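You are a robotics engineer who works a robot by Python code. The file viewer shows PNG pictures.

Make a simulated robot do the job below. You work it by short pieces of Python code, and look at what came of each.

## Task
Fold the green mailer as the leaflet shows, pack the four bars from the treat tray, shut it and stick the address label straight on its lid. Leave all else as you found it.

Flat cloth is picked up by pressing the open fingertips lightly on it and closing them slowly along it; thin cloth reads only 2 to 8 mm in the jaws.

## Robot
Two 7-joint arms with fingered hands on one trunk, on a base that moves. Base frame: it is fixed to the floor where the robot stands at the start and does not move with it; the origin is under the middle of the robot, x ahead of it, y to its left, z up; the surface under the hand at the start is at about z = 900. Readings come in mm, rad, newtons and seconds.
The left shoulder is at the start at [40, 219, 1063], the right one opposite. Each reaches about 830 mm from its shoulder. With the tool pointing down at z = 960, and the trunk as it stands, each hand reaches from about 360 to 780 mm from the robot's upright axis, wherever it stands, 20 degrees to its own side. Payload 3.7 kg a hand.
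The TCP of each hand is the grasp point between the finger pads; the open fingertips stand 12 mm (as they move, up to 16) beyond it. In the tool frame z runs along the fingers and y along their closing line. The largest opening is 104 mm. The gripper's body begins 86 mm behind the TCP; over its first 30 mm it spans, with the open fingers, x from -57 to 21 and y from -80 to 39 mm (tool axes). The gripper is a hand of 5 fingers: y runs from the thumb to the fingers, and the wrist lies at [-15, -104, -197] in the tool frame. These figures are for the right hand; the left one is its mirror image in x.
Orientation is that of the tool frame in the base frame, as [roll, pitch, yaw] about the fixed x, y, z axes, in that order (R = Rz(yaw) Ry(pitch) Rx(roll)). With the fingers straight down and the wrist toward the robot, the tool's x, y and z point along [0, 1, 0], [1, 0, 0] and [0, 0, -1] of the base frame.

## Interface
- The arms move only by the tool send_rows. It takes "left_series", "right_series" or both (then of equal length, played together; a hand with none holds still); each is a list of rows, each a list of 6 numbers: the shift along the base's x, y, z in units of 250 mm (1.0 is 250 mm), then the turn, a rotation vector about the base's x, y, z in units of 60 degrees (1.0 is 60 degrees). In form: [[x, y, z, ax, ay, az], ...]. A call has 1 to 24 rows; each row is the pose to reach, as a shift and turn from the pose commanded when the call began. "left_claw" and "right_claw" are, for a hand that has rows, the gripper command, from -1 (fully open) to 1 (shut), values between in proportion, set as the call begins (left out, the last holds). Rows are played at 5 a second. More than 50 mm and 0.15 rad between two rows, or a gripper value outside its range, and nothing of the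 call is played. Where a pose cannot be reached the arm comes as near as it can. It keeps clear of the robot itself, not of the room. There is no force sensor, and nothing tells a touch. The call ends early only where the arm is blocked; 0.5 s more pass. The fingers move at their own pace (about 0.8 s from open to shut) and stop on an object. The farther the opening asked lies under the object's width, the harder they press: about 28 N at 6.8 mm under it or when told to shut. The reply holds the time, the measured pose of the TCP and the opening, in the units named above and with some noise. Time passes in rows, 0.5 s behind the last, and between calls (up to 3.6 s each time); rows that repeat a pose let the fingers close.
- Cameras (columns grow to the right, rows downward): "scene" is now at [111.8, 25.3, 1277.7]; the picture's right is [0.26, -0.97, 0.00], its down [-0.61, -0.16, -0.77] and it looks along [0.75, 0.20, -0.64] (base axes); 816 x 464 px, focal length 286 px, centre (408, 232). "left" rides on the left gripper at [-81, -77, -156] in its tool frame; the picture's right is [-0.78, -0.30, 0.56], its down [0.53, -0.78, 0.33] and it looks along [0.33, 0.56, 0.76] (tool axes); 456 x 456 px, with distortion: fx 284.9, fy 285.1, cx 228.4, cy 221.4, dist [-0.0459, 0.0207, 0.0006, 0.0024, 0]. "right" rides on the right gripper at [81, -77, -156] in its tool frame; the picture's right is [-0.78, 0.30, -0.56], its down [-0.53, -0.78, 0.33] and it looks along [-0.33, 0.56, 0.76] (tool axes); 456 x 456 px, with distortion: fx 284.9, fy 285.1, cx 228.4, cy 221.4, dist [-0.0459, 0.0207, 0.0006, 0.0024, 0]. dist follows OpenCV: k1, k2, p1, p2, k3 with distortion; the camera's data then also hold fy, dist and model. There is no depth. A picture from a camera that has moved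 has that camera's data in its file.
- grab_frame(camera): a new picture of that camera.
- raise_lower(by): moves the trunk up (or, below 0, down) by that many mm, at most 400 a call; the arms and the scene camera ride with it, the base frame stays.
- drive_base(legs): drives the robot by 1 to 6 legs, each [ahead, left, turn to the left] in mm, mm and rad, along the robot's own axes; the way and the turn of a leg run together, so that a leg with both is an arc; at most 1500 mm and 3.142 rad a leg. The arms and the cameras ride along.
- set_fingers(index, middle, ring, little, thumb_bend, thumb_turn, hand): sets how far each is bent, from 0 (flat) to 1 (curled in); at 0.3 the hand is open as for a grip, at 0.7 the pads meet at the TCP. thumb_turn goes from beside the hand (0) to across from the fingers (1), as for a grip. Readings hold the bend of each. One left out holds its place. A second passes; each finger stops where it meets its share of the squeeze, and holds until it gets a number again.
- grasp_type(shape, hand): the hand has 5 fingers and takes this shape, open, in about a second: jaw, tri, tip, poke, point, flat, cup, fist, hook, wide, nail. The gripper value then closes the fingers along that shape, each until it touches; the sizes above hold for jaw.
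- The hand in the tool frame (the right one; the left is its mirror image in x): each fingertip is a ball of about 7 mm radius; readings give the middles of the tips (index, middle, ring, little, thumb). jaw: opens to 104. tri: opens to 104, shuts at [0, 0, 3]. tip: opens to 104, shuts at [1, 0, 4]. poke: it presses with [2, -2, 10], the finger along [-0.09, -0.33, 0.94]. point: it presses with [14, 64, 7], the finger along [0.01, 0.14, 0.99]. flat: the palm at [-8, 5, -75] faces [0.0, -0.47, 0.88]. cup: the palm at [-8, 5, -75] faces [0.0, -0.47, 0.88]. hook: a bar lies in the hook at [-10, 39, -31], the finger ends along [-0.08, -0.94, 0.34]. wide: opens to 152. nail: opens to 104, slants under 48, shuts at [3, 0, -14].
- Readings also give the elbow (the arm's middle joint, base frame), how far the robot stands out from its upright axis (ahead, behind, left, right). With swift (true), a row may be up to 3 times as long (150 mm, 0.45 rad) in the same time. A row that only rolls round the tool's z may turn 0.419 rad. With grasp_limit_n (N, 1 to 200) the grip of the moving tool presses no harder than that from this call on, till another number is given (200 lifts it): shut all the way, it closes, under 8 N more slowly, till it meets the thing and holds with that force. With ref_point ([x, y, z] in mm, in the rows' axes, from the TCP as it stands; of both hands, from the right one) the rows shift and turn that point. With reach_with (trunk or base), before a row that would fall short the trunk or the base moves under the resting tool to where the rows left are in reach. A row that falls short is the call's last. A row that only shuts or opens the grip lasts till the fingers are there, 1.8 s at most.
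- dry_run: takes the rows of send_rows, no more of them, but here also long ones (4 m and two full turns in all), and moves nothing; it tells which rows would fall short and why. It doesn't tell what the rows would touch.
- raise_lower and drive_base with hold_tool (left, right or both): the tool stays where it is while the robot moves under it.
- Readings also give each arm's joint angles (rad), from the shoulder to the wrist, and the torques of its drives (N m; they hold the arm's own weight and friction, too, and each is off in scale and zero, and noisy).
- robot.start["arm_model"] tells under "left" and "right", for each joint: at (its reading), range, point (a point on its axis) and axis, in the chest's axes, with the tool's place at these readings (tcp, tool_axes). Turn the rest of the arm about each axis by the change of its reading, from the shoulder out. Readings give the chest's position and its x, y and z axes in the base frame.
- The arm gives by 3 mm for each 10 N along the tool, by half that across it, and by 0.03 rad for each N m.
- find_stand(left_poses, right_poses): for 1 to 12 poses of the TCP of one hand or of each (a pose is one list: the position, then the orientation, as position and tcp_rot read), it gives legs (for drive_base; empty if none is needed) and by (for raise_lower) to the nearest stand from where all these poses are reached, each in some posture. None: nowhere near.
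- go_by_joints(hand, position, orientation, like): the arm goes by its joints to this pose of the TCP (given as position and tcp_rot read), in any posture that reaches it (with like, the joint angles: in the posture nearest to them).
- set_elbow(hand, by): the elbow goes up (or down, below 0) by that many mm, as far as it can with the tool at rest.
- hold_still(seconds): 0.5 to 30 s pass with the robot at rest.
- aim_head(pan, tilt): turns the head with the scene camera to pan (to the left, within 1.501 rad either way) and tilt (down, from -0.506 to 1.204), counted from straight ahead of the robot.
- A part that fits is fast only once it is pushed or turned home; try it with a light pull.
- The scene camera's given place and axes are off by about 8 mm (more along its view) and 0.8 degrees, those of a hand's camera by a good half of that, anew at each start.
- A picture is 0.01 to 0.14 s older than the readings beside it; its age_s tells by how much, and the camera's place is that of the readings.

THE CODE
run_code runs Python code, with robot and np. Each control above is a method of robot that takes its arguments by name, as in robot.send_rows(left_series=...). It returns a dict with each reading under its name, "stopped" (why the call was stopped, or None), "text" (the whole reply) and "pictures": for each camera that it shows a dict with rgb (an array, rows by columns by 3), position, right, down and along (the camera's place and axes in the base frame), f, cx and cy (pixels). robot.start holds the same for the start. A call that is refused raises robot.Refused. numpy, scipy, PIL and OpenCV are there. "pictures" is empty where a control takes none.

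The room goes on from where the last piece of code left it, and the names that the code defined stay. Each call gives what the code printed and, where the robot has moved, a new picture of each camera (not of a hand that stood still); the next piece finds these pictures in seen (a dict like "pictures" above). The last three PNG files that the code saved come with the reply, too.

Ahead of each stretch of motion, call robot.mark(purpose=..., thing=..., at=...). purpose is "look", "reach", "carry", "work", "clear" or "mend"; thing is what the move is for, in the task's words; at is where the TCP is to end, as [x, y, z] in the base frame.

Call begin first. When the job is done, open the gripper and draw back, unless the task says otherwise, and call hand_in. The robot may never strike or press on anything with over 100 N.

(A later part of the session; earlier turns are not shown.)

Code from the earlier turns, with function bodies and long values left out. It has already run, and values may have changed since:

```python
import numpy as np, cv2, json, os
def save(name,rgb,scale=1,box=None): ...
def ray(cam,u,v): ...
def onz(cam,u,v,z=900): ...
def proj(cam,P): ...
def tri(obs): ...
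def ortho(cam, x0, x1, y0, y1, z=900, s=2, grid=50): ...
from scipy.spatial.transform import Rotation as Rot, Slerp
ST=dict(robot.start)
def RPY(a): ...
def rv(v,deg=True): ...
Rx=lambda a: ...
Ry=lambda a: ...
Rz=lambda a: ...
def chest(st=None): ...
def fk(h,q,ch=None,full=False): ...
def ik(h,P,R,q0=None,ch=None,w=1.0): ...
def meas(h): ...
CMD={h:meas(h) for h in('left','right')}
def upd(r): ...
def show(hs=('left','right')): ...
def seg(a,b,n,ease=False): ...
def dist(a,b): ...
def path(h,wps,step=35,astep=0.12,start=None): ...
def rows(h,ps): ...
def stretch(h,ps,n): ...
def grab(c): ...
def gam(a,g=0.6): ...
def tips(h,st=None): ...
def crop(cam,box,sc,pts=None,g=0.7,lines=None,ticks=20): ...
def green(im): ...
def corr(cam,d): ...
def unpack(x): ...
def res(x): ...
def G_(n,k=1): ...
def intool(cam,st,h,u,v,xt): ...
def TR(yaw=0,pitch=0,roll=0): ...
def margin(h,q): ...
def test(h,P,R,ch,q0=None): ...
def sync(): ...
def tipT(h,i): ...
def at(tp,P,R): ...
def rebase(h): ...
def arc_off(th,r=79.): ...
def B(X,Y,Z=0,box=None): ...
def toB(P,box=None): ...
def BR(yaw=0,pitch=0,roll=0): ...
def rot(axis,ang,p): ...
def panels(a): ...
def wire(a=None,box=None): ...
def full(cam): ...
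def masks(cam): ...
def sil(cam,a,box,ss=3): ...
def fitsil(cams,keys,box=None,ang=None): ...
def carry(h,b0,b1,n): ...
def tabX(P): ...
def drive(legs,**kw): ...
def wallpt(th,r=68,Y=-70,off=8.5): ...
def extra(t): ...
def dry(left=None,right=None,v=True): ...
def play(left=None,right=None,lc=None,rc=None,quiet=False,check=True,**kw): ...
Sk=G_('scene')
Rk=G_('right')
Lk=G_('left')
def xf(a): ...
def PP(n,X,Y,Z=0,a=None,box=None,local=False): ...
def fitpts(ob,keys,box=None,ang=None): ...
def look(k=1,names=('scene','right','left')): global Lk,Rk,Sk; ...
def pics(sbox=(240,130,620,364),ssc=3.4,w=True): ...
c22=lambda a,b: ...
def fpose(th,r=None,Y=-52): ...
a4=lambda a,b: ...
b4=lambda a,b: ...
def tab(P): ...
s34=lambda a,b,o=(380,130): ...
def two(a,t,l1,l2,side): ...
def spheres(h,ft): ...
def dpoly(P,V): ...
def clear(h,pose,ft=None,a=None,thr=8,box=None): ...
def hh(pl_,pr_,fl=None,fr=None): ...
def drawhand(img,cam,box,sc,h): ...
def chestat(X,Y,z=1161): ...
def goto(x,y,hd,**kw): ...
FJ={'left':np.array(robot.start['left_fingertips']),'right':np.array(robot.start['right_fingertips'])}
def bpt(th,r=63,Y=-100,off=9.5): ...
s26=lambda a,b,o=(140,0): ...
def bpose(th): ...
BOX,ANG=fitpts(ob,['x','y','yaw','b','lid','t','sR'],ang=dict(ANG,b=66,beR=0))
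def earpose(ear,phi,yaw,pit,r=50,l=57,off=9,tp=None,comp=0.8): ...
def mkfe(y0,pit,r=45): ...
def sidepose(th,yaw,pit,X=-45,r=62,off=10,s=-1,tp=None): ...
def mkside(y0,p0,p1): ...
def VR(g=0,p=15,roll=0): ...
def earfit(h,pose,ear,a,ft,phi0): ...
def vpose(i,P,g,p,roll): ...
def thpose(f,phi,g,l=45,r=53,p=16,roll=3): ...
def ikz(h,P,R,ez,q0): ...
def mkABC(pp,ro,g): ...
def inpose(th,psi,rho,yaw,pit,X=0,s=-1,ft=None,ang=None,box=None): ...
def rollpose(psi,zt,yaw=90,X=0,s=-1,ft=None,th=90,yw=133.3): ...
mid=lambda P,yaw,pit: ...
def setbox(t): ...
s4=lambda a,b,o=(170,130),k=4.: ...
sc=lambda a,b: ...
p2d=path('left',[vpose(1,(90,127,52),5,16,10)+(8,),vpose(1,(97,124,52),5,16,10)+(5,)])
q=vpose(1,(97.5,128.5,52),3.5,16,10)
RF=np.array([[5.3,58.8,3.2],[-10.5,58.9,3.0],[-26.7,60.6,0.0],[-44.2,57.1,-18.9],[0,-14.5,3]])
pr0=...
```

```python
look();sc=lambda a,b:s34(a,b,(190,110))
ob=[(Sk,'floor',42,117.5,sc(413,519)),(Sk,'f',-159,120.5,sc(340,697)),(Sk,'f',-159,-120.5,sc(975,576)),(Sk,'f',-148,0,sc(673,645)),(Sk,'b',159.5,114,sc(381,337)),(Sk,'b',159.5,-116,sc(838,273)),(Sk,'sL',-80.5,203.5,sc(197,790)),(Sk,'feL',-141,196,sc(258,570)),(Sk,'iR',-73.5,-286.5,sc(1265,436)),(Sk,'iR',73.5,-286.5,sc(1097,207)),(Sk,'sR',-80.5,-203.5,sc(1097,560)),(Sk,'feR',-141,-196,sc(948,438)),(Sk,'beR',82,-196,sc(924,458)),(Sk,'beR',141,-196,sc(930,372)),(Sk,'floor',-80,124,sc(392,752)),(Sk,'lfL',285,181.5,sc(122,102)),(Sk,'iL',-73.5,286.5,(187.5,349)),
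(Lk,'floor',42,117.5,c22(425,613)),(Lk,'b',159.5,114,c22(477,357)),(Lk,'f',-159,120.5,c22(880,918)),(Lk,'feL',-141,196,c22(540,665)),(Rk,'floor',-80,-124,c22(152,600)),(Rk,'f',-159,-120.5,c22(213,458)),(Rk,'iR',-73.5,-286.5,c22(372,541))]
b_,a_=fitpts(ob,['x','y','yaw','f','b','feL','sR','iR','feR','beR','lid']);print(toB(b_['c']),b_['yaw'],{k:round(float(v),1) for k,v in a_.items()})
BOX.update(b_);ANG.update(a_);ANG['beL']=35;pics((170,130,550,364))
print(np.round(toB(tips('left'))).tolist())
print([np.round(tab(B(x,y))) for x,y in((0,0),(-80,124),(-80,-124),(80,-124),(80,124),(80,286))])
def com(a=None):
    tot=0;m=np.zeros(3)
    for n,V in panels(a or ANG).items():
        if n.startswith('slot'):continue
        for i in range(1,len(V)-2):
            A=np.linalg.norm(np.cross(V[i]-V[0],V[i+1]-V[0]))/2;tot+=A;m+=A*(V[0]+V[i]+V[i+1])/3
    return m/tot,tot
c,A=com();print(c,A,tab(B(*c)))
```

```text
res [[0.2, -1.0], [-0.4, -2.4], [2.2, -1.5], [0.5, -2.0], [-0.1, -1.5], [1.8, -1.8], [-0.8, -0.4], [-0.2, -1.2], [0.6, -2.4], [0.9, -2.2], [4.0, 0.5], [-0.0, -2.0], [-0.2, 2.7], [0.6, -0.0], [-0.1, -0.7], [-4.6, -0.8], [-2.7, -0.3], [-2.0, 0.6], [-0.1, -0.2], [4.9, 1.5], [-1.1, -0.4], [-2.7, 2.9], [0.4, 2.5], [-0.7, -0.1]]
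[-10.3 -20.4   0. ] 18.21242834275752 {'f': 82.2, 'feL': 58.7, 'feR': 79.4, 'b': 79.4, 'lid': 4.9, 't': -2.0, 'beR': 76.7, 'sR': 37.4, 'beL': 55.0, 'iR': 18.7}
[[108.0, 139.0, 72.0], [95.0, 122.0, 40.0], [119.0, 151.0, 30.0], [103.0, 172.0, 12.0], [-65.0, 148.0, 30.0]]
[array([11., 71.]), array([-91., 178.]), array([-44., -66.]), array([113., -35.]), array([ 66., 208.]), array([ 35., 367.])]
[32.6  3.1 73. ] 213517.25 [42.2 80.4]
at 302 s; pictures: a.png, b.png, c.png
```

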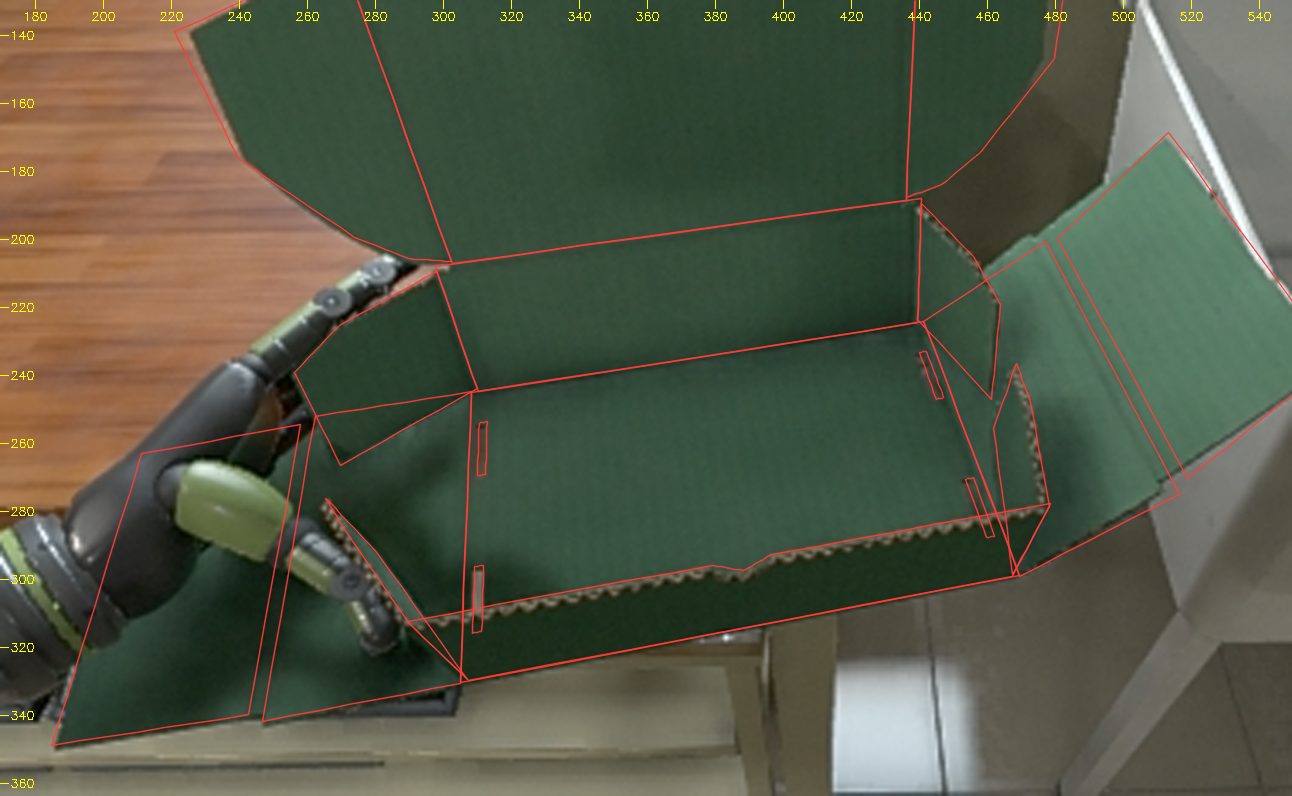

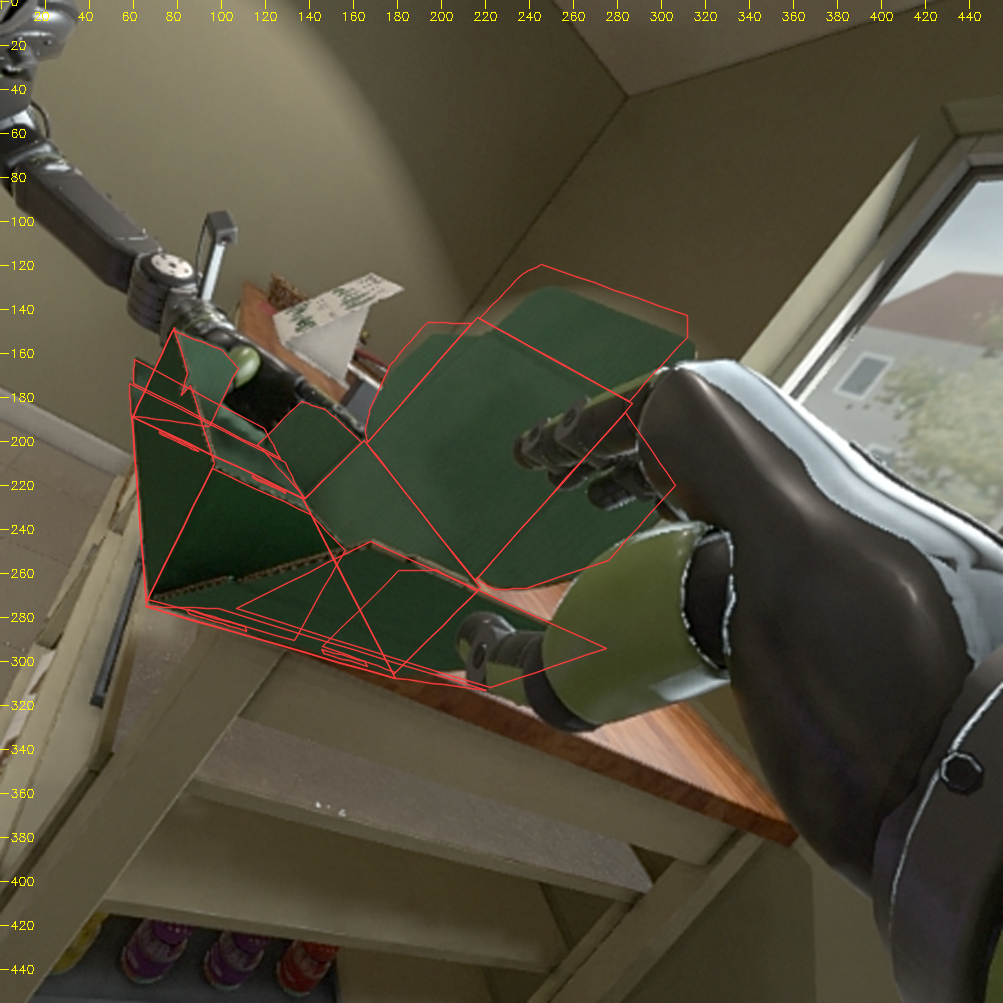

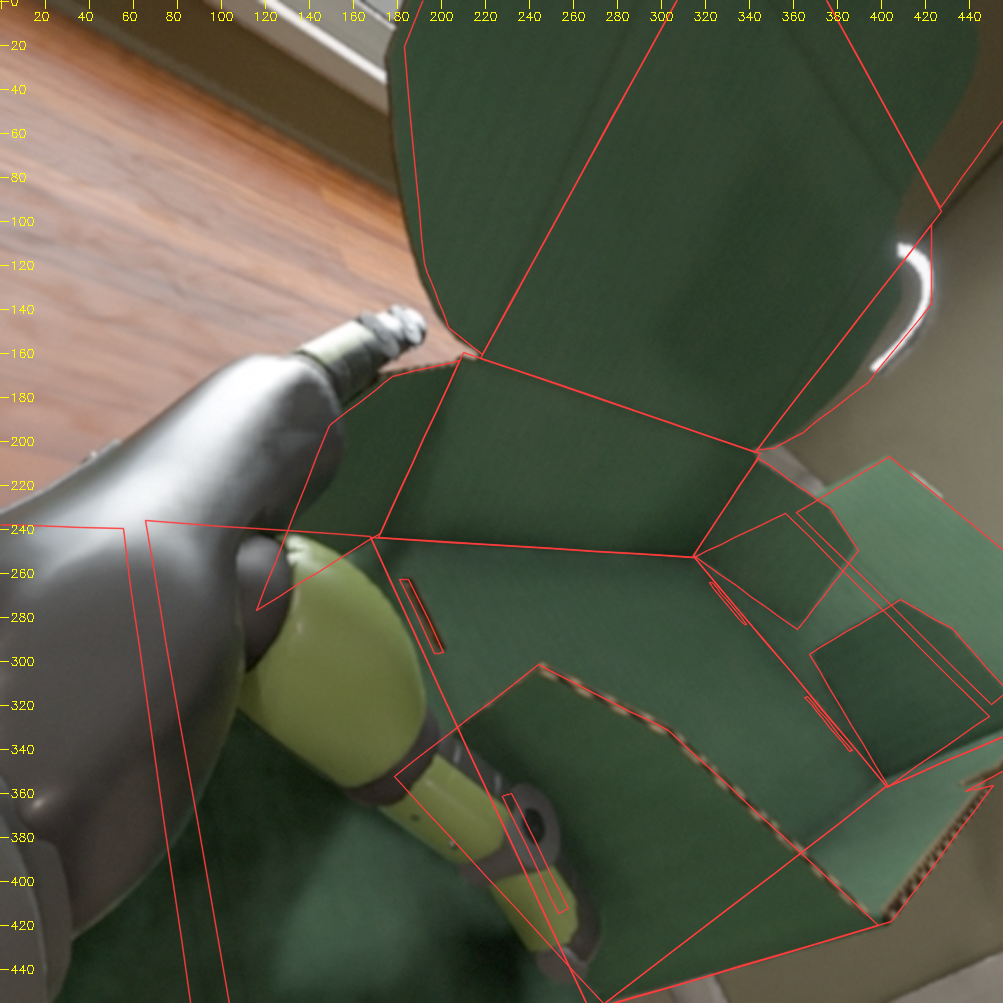

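```python
cur=np.array(ST['left_fingertips']);p0,R0=CMD['left']
dB=lambda X,Y,Z:Rz(BOX['yaw'])@np.array([X,Y,Z],float)
LR=lambda lean,pit=2,yaw=-90:Rz(BOX['yaw'])@Ry(-lean)@TR(yaw,pit)
pl1=path('left',[(p0+dB(2,30,6),R0),(p0+dB(0,75,25),R0),(B(10,190,150),Rot.from_matrix(R0).as_matrix()@Rot.from_rotvec(.45*Rot.from_matrix(R0.T@LR(15)).as_rotvec()).as_matrix())])
for p in pl1: print(np.round(toB(p[0])),clear('left',p,ft=cur,thr=8))
JH=np.array([[-6,33,4],[11,33,5],[28,34,1],[43,34,-15],[0,-34,3.]])
pl2=path('left',[(B(16,70,135),LR(15)),(B(18,35,70),LR(15)),(B(18,35,24),LR(15),20),(B(18,35,2.5),LR(15),9)],start=pl1[-1])
for p in pl2: print(np.round(toB(p[0])),clear('left',p,ft=JH,thr=10),np.round(toB(p[0]+JH@p[1].T))[:,2])
dry(pl1+pl2)
```

```text
[ 17. 155.  46.] 
[ 16. 178.  55.] 
[ 15. 200.  65.] 
[ 15. 199.  75.] 
[ 14. 198.  86.] 
[ 13. 197.  97.] index/lfL:-3
[ 13. 195. 107.] index/lfL:2 middle/lfL:6
[ 12. 194. 118.] ring/lfL:3
[ 11. 193. 129.] ring/lfL:-5
[ 11. 191. 139.] ring/lfL:-7 little/lfL:7
[ 10. 190. 150.] ring/lfL:-4 little/lfL:-2
[ 11. 177. 148.]  [161. 153. 150. 157. 132.]
[ 11. 163. 147.]  [158. 151. 150. 159. 131.]
[ 12. 150. 145.]  [155. 150. 150. 161. 130.]
[ 13. 137. 143.]  [151. 148. 149. 162. 130.]
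[ 13. 123. 142.]  [147. 145. 149. 163. 129.]
[ 14. 110. 140.]  [143. 143. 148. 164. 129.]
[ 15.  97. 138.]  [139. 140. 146. 164. 130.]
[ 15.  83. 137.]  [135. 137. 145. 163. 130.]
[ 16.  70. 135.]  [131. 134. 142. 162. 131.]
[ 17.  58. 113.]  [109. 112. 121. 140. 109.]
[17. 47. 92.]  [ 87.  91.  99. 118.  88.]
[18. 35. 70.]  [66. 69. 77. 97. 66.]
[18. 35. 55.]  [50. 54. 62. 81. 51.]
[18. 35. 39.]  [35. 38. 47. 66. 35.]
[18. 35. 24.]  [20. 23. 31. 51. 20.]
[18. 35. 17.] thumb/floor:4 index/floor:4 thumb/TABLE:7 index/TABLE:7 middle/floor:8 [13. 16. 24. 44. 13.]
[18. 35. 10.] thumb/floor:-3 index/floor:-3 thumb/TABLE:-0 index/TABLE:0 middle/floor:0 middle/TABLE:3 ring/floor:9 [ 5.  9. 17. 36.  6.]
[18. 35.  2.] thumb/TABLE:-7 thumb/floor:-7 index/TABLE:-7 middle/floor:-7 index/floor:-6 middle/TABLE:-4 ring/floor:2 ring/TABLE:5 [-2.  2. 10. 29. -2.]
every row is in reach
at 302 s; pictures: scene
```

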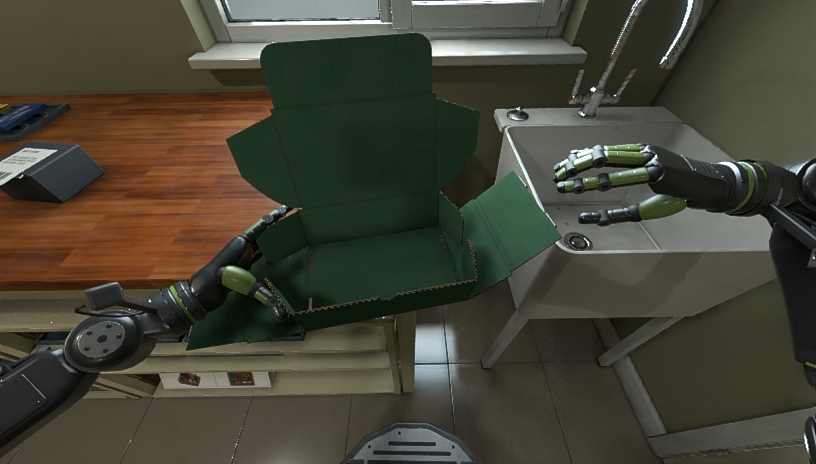

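```python
pl1=path('left',[(p0+dB(3,30,6),R0),(p0+dB(0,80,28),R0)])
robot.mark(purpose='mend',thing='floor of the green mailer',at=[float(v) for v in B(20,35,11)])
play(left=pl1,quiet=True)
r=upd(robot.grasp_type(shape='jaw',hand='left'))
look();pics((170,130,550,364))
Rm=R0@Rot.from_rotvec(.45*Rot.from_matrix(R0.T@LR(6)).as_rotvec()).as_matrix()
pl2=path('left',[(B(0,190,140),Rm),(B(14,70,135),LR(6)),(B(20,35,70),LR(6)),(B(20,35,24),LR(6),20),(B(20,35,2.5),LR(6),9)])
for p in pl2: print(np.round(toB(p[0])),clear('left',p,ft=FJ['left'],thr=6),'|',clear('left',p,ft=JH,thr=6))
dry(pl2)
```

```text
[ 13. 203.  78.]  | 
[ 11. 201.  88.]  | 
[  9. 199.  99.]  | 
[  7. 197. 109.]  | 
[  4. 194. 119.]  | 
[  2. 192. 130.]  | 
[ -0. 190. 140.]  | 
[  2. 177. 139.]  | 
[  3. 163. 139.]  | 
[  5. 150. 138.]  | 
[  6. 137. 138.]  | 
[  8. 123. 137.]  | 
[  9. 110. 137.]  | 
[ 11.  97. 136.]  | 
[ 12.  83. 136.]  | 
[ 14.  70. 135.]  | 
[ 16.  58. 113.]  | 
[18. 47. 92.]  | 
[20. 35. 70.]  | 
[20. 35. 55.]  | 
[20. 35. 39.]  | 
[20. 35. 24.]  | 
[20. 35. 17.] thumb/floor:4 | thumb/floor:4 index/floor:5 middle/floor:6
[20. 35. 10.] thumb/floor:-3 index/floor:-0 thumb/TABLE:-0 middle/floor:1 index/TABLE:3 middle/TABLE:4 ring/floor:6 | thumb/floor:-3 index/floor:-2 middle/floor:-1 thumb/TABLE:-0 index/TABLE:1 middle/TABLE:2 ring/floor:4
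[20. 35.  2.] index/floor:-7 thumb/TABLE:-7 thumb/floor:-7 middle/floor:-7 index/TABLE:-4 middle/TABLE:-4 ring/floor:-1 ring/TABLE:2 | middle/floor:-8 thumb/TABLE:-7 index/floor:-7 thumb/floor:-7 index/TABLE:-6 middle/TABLE:-5 ring/floor:-3 ring/TABLE:0
every row is in reach
at 304 s; pictures: scene, left, a.png, b.png, c.png
```

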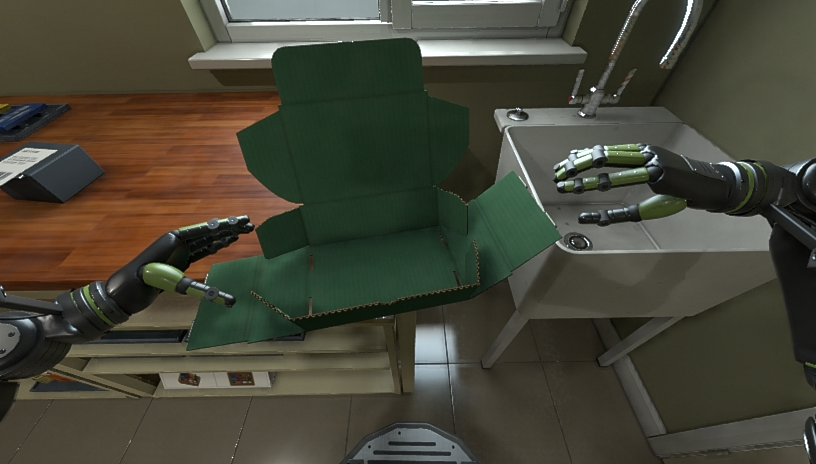

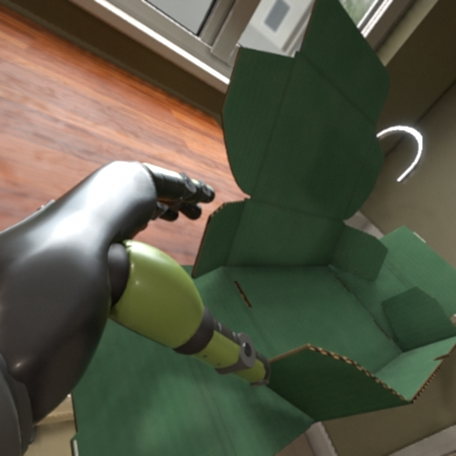

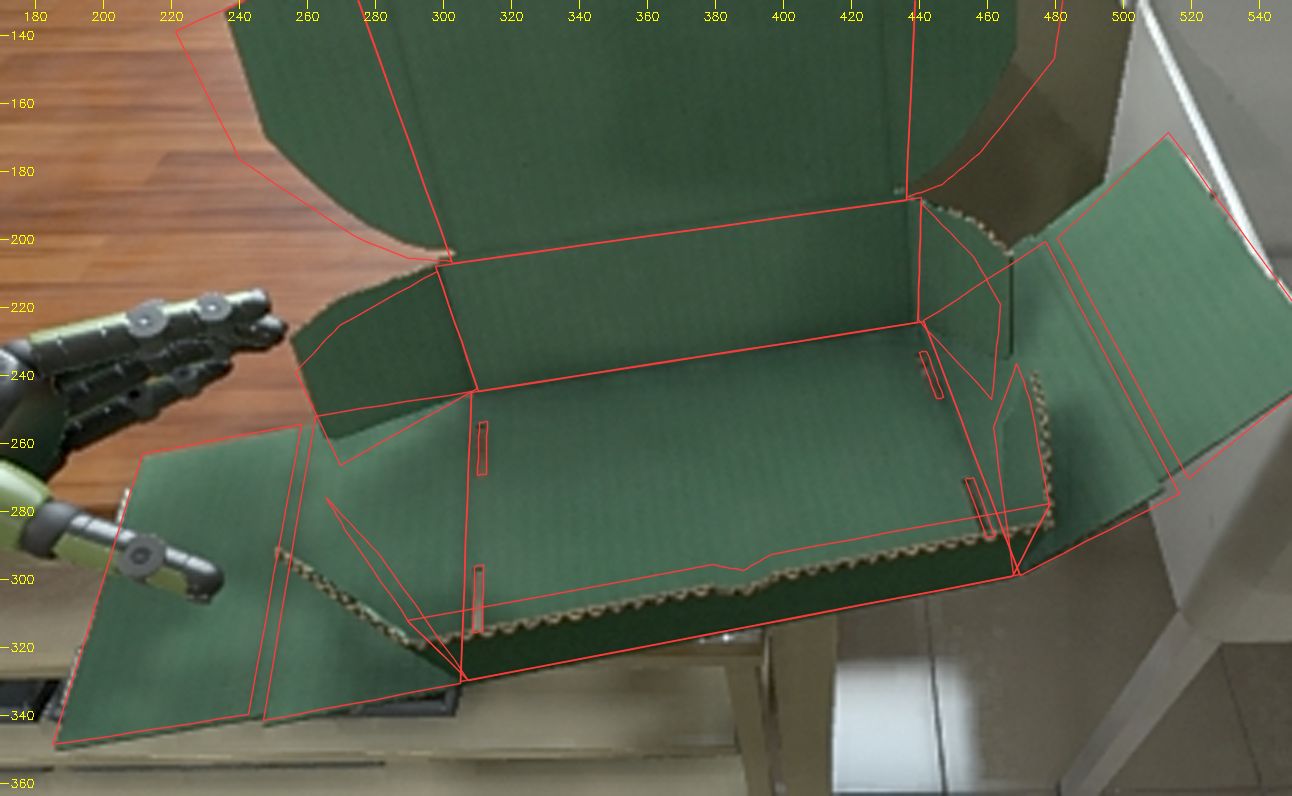

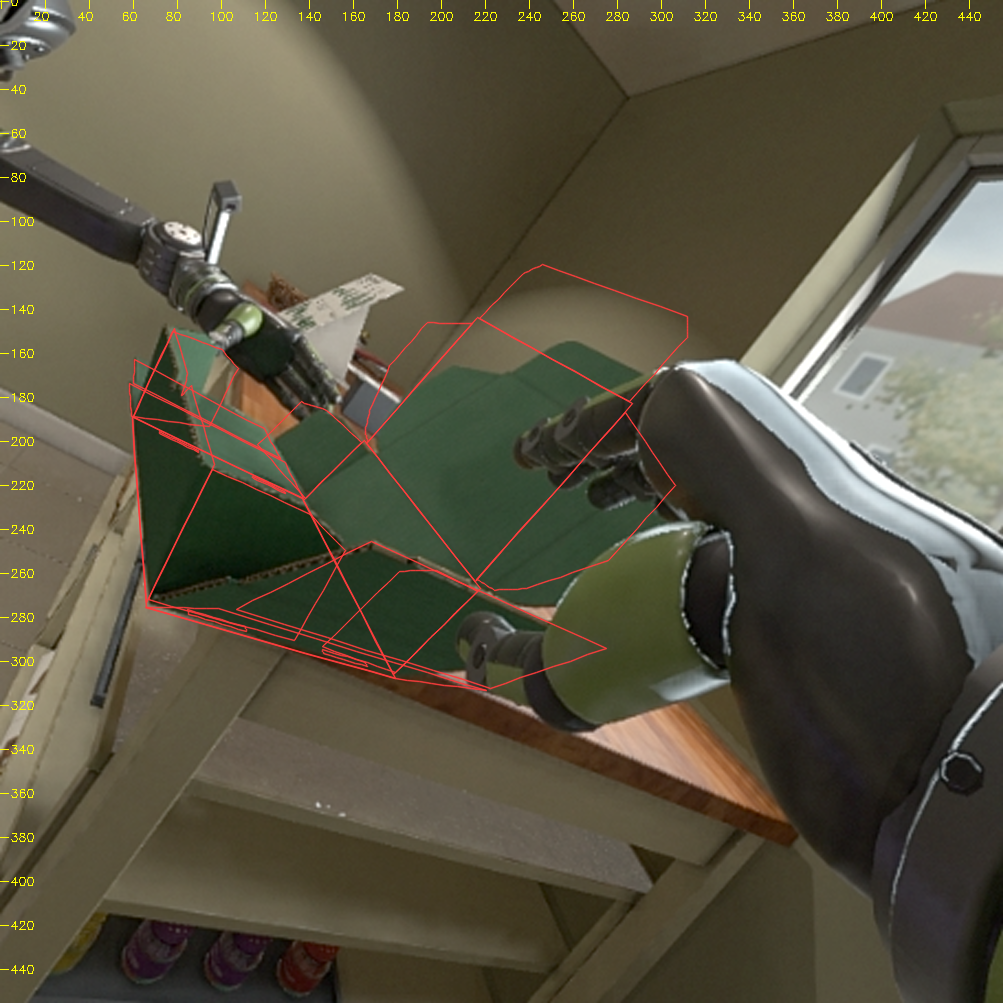

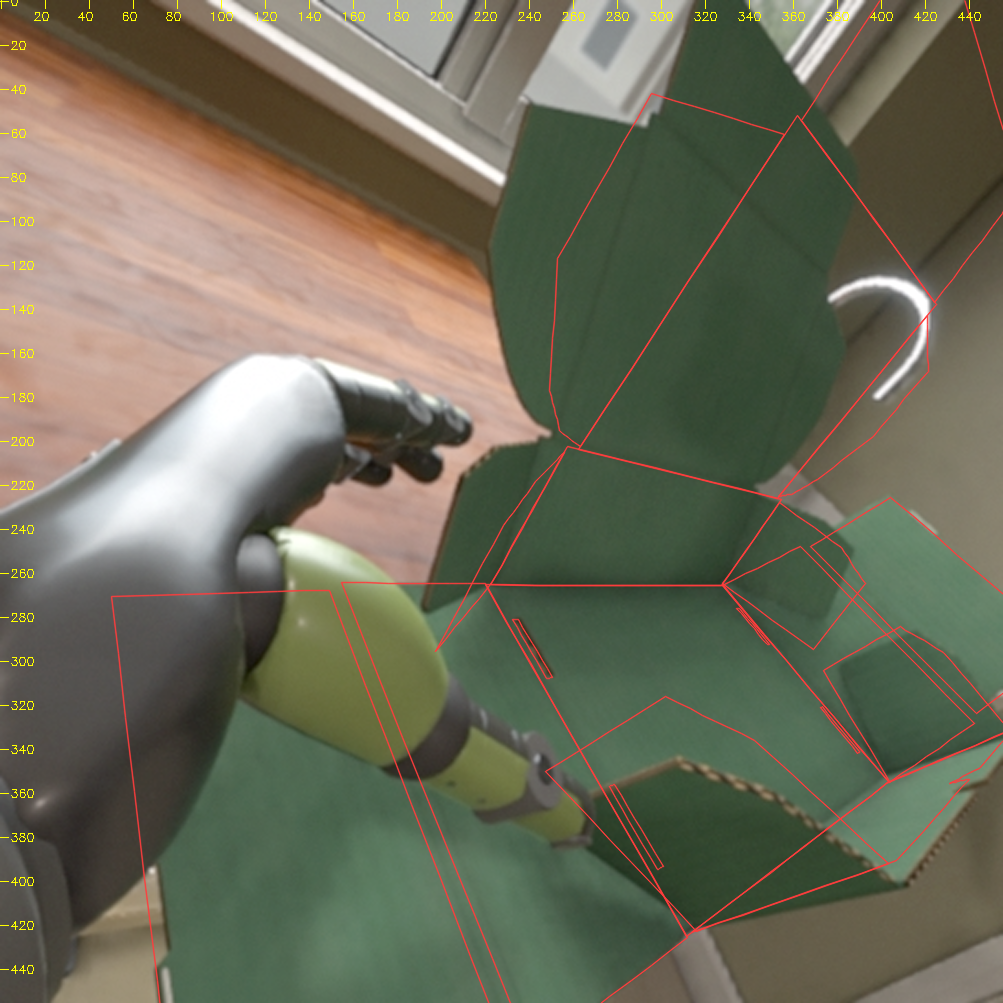

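```python
ANG.update(f=76,b=69,lid=-2,feL=43,beL=28,feR=72,beR=68,sR=42,iR=8)
lit=lambda P,yaw,pit:at(RF[3],B(*P),BR(yaw,pit))
pa=path('right',[mid((-5,-150,178),78,28),mid((10,0,140),82,8),lit((60,42,70),82,2),lit((72,42,44),82,2)])
pb=path('right',[lit((84,42,42),82,2)+(12,),lit((138,34,42),74,2)+(12,)],start=pa[-1])
for p in pa+pb[:1]: print(np.round(toB(p[0])),clear('right',p,ft=RF,thr=10),hh(meas('left'),p)[2])
print(np.round(toB(pb[-1][0]+RF@pb[-1][1].T)));dry(None,pa+pb)
```

```text
[ -41. -254.  138.]  420
[ -36. -236.  143.] thumb/iR:9 398
[ -31. -218.  148.]  377
[ -26. -200.  153.]  357
[ -23. -171.  149.]  326
[ -19. -143.  146.]  295
[ -16. -114.  142.]  264
[-12. -85. 138.]  233
[ -9. -57. 135.]  203
[ -3. -40. 106.]  179
[  3. -24.  78.]  159
[ 8. -8. 49.]  139
[20. -8. 23.]  136
[26. -8. 22.] little/b:9 thumb/floor:10 135
[[ 91.  50.  20.]
 [106.  46.  20.]
 [122.  43.  23.]
 [138.  34.  42.]
 [ 76. -22.  18.]]
every row is in reach
at 304 s; pictures: scene
```

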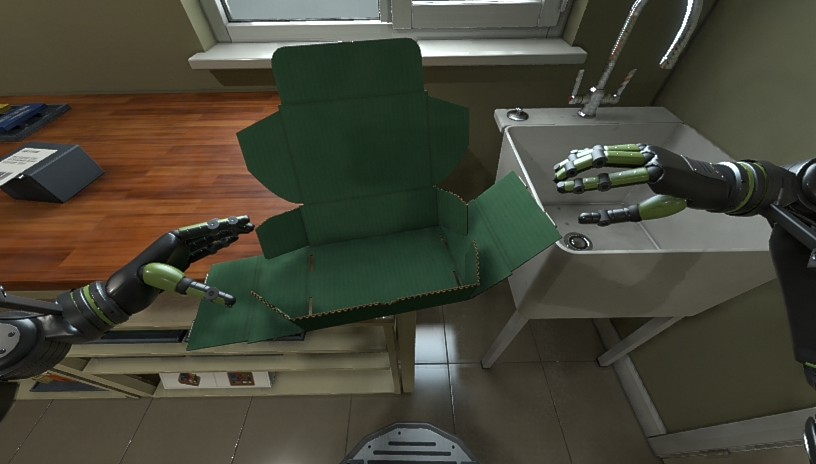

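```python
pa=path('right',[mid((-5,-150,188),78,28),mid((10,0,142),82,8),lit((60,42,70),82,2),lit((76,42,43),82,2)])
pb=path('right',[lit((138,36,42),75,2)+(11,),lit((112,10,42),75,2)+(20,)],start=pa[-1])
robot.mark(purpose='mend',thing='green mailer',at=[float(v) for v in pb[-1][0]])
play(right=pa+pb)
BOXp=dict(BOX);BOX['c']=B(45,-3);BOX['yaw']-=6
look();pics((170,110,550,344))
```

```text
right p [ 437.3 -422.1  920.1] err [ 0.3 -1.2 -3. ] rerr [ 0.  -0.2  0. ] w 56.8 q [1.16, 0.37, -0.98, 1.72, 1.45, -1.38, -0.34] elb [354.0, -779.2, 993.8]
t 308.5 stopped None chest [2.0, -493.9, 1103.2]
at 309 s; pictures: scene, right, a.png, b.png, c.png
```

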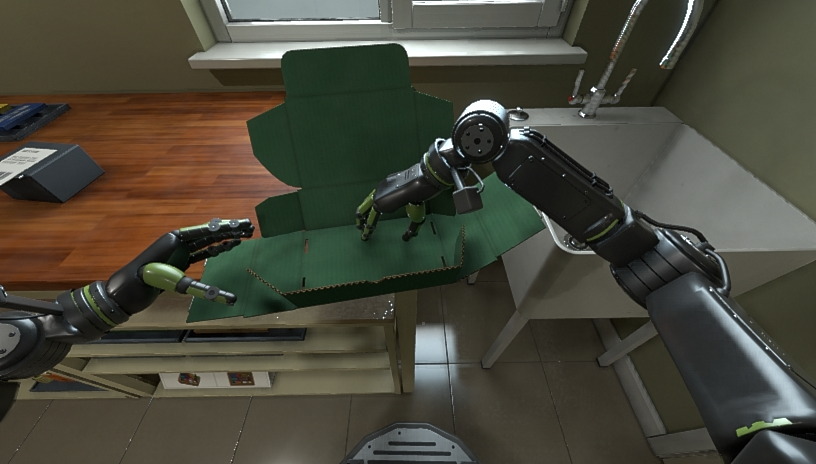

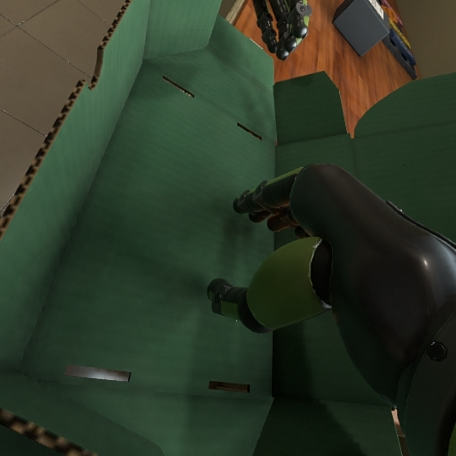

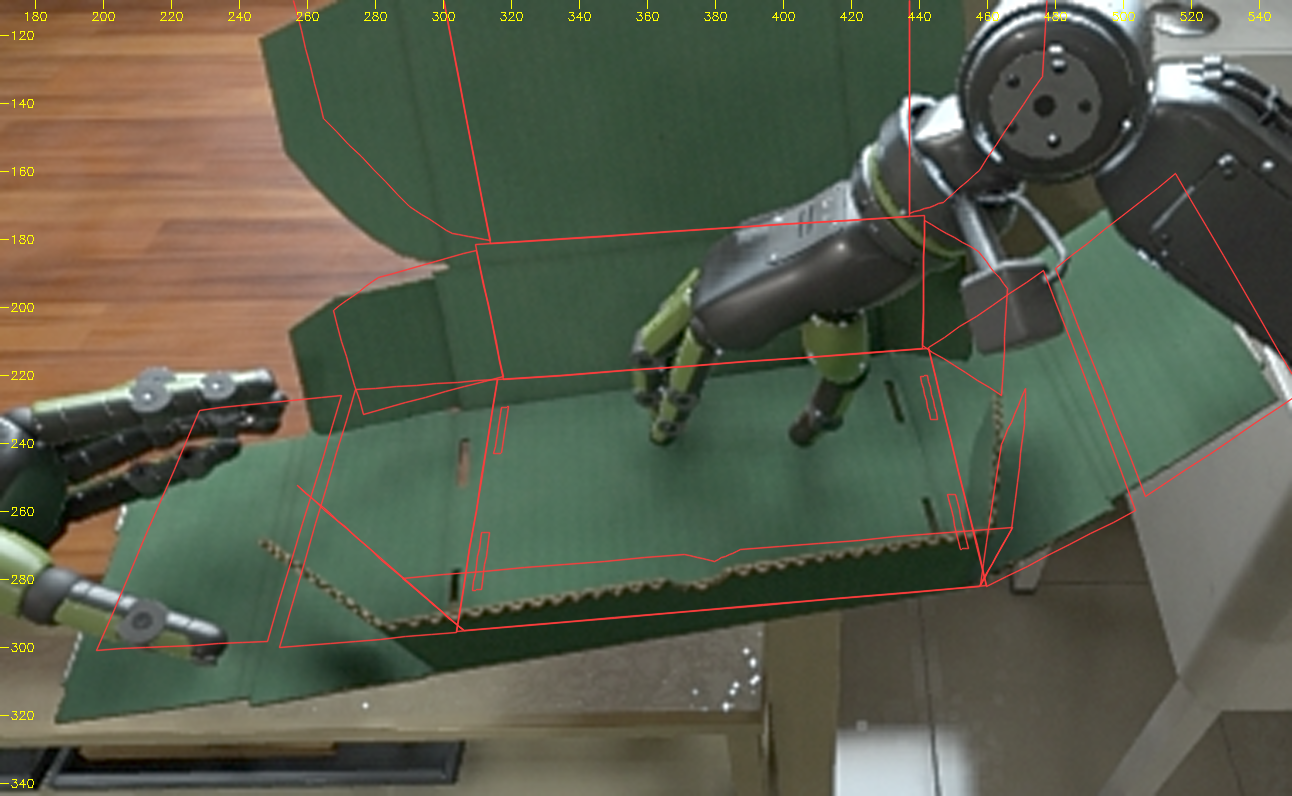

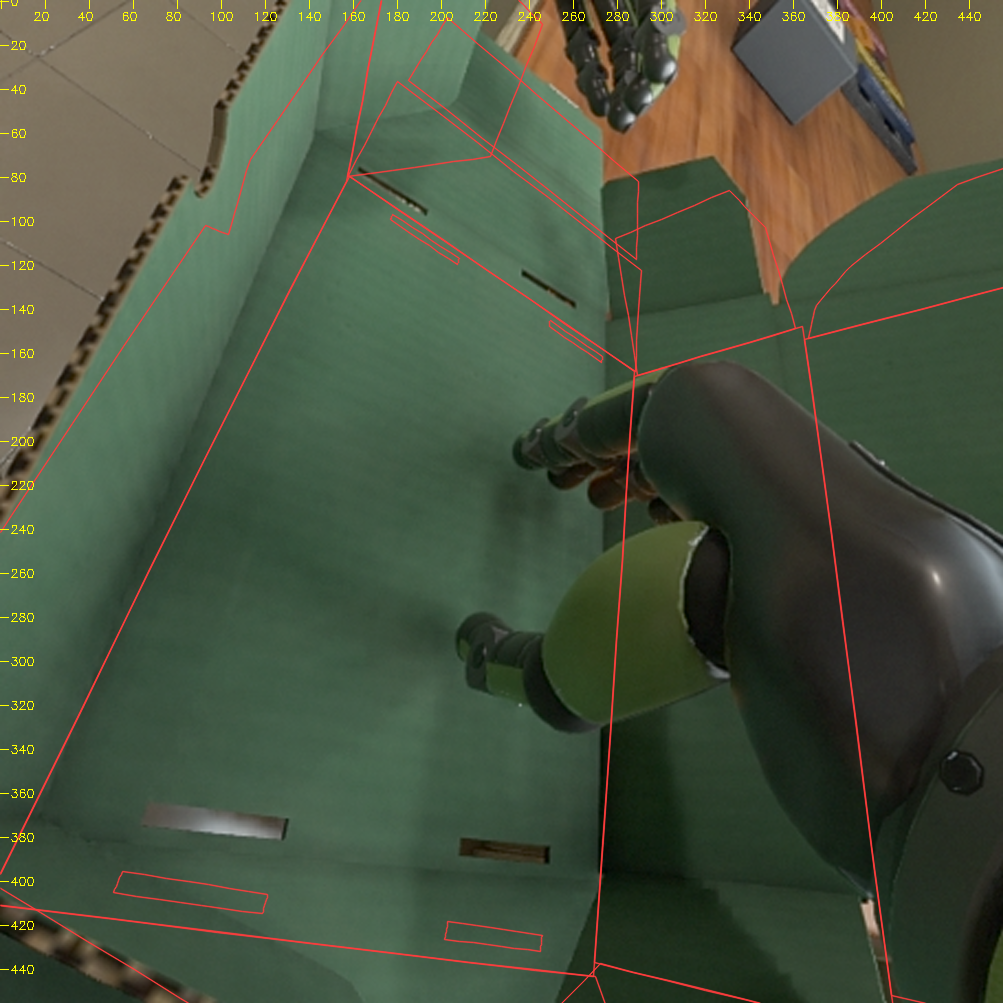

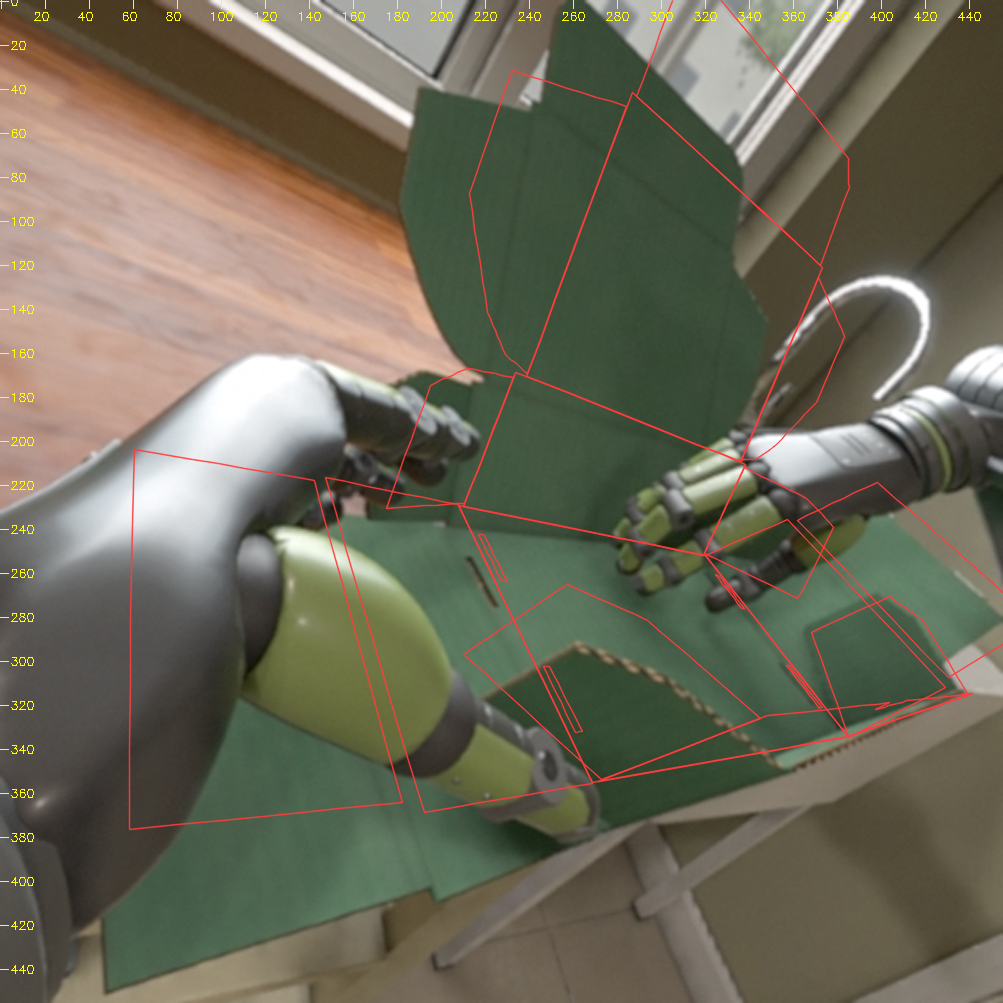

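```python
sc=lambda a,b:s34(a,b,(170,110))
ob=[(Sk,'floor',42,117.5,sc(464,462)),(Sk,'floor',42,-117.5,sc(894,402)),(Sk,'f',-159,120.5,sc(385,628)),(Sk,'f',-159,-120.5,sc(990,533)),(Sk,'f',-148,0,sc(697,587)),(Sk,'b',159.5,114,sc(447,267)),(Sk,'sL',-80.5,203.5,sc(250,706)),(Sk,'iL',-73.5,286.5,sc(57,722)),(Sk,'feL',-141,196,sc(262,542)),(Sk,'iR',-73.5,-286.5,sc(1280,398)),(Sk,'sR',-80.5,-203.5,sc(1115,508)),(Sk,'feR',-141,-196,sc(998,395)),(Sk,'beL',82,196,sc(314,434)),(Sk,'beL',141,196,sc(289,331)),(Sk,'lfL',285,181.5,sc(260,40)),
(Rk,'floor',42,117.5,c22(548,288)),(Rk,'floor',-42,117.5,c22(392,191)),(Rk,'floor',42,-117.5,c22(504,851)),(Rk,'floor',-42,-117.5,c22(216,821)),(Rk,'b',159.5,114,c22(775,303)),(Rk,'f',-148,0,c22(205,195)),(Lk,'floor',42,117.5,c22(481,581)),(Lk,'iL',-73.5,286.5,c22(105,993)),(Lk,'feL',-141,196,c22(577,647)),(Lk,'lfL',285,181.5,c22(418,88))]
b_,a_=fitpts(ob,['x','y','yaw','f','b','feL','beL','sR','feR','lid']);print(b_,{k:round(float(v),1) for k,v in a_.items()})
BOX.update(b_);ANG.update(a_)
print([np.round(tab(B(x,y))) for x,y in((0,0),(-80,124),(-80,-124),(80,-124),(25,205))],np.round(toB(tips('right'))).tolist())
pics((170,110,550,344))
```

```text
res [[0.0, -0.8], [0.8, -0.7], [-2.2, -2.3], [1.7, -2.4], [0.6, -2.1], [-0.7, -1.2], [-0.8, -1.1], [-2.0, -0.8], [-2.1, -1.7], [1.2, -2.3], [1.7, -0.1], [0.1, -2.5], [0.2, 1.7], [-1.1, -1.2], [0.7, -3.4], [0.4, 3.3], [0.1, 3.3], [0.2, 6.4], [-1.0, 8.1], [1.1, -0.2], [-2.3, -1.4], [-0.8, 0.3], [-8.2, 3.5], [-0.5, -0.1], [-1.0, -4.1]]
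{'c': array([ 406.1, -383.7,  902. ]), 'yaw': np.float64(16.88437545430014)} {'f': 76.6, 'feL': 41.5, 'feR': 71.3, 'b': 57.6, 'lid': -7.5, 't': -2.0, 'beR': 68.0, 'sR': 36.6, 'beL': 28.3, 'iR': 8.0}
[array([45., 90.]), array([-55., 199.]), array([-13., -46.]), array([144., -19.]), array([ 35., 296.])] [[27.0, 11.0, 17.0], [43.0, 9.0, 16.0], [59.0, 7.0, 20.0], [72.0, -4.0, 38.0], [16.0, -60.0, 16.0]]
at 309 s; pictures: a.png, b.png, c.png
```

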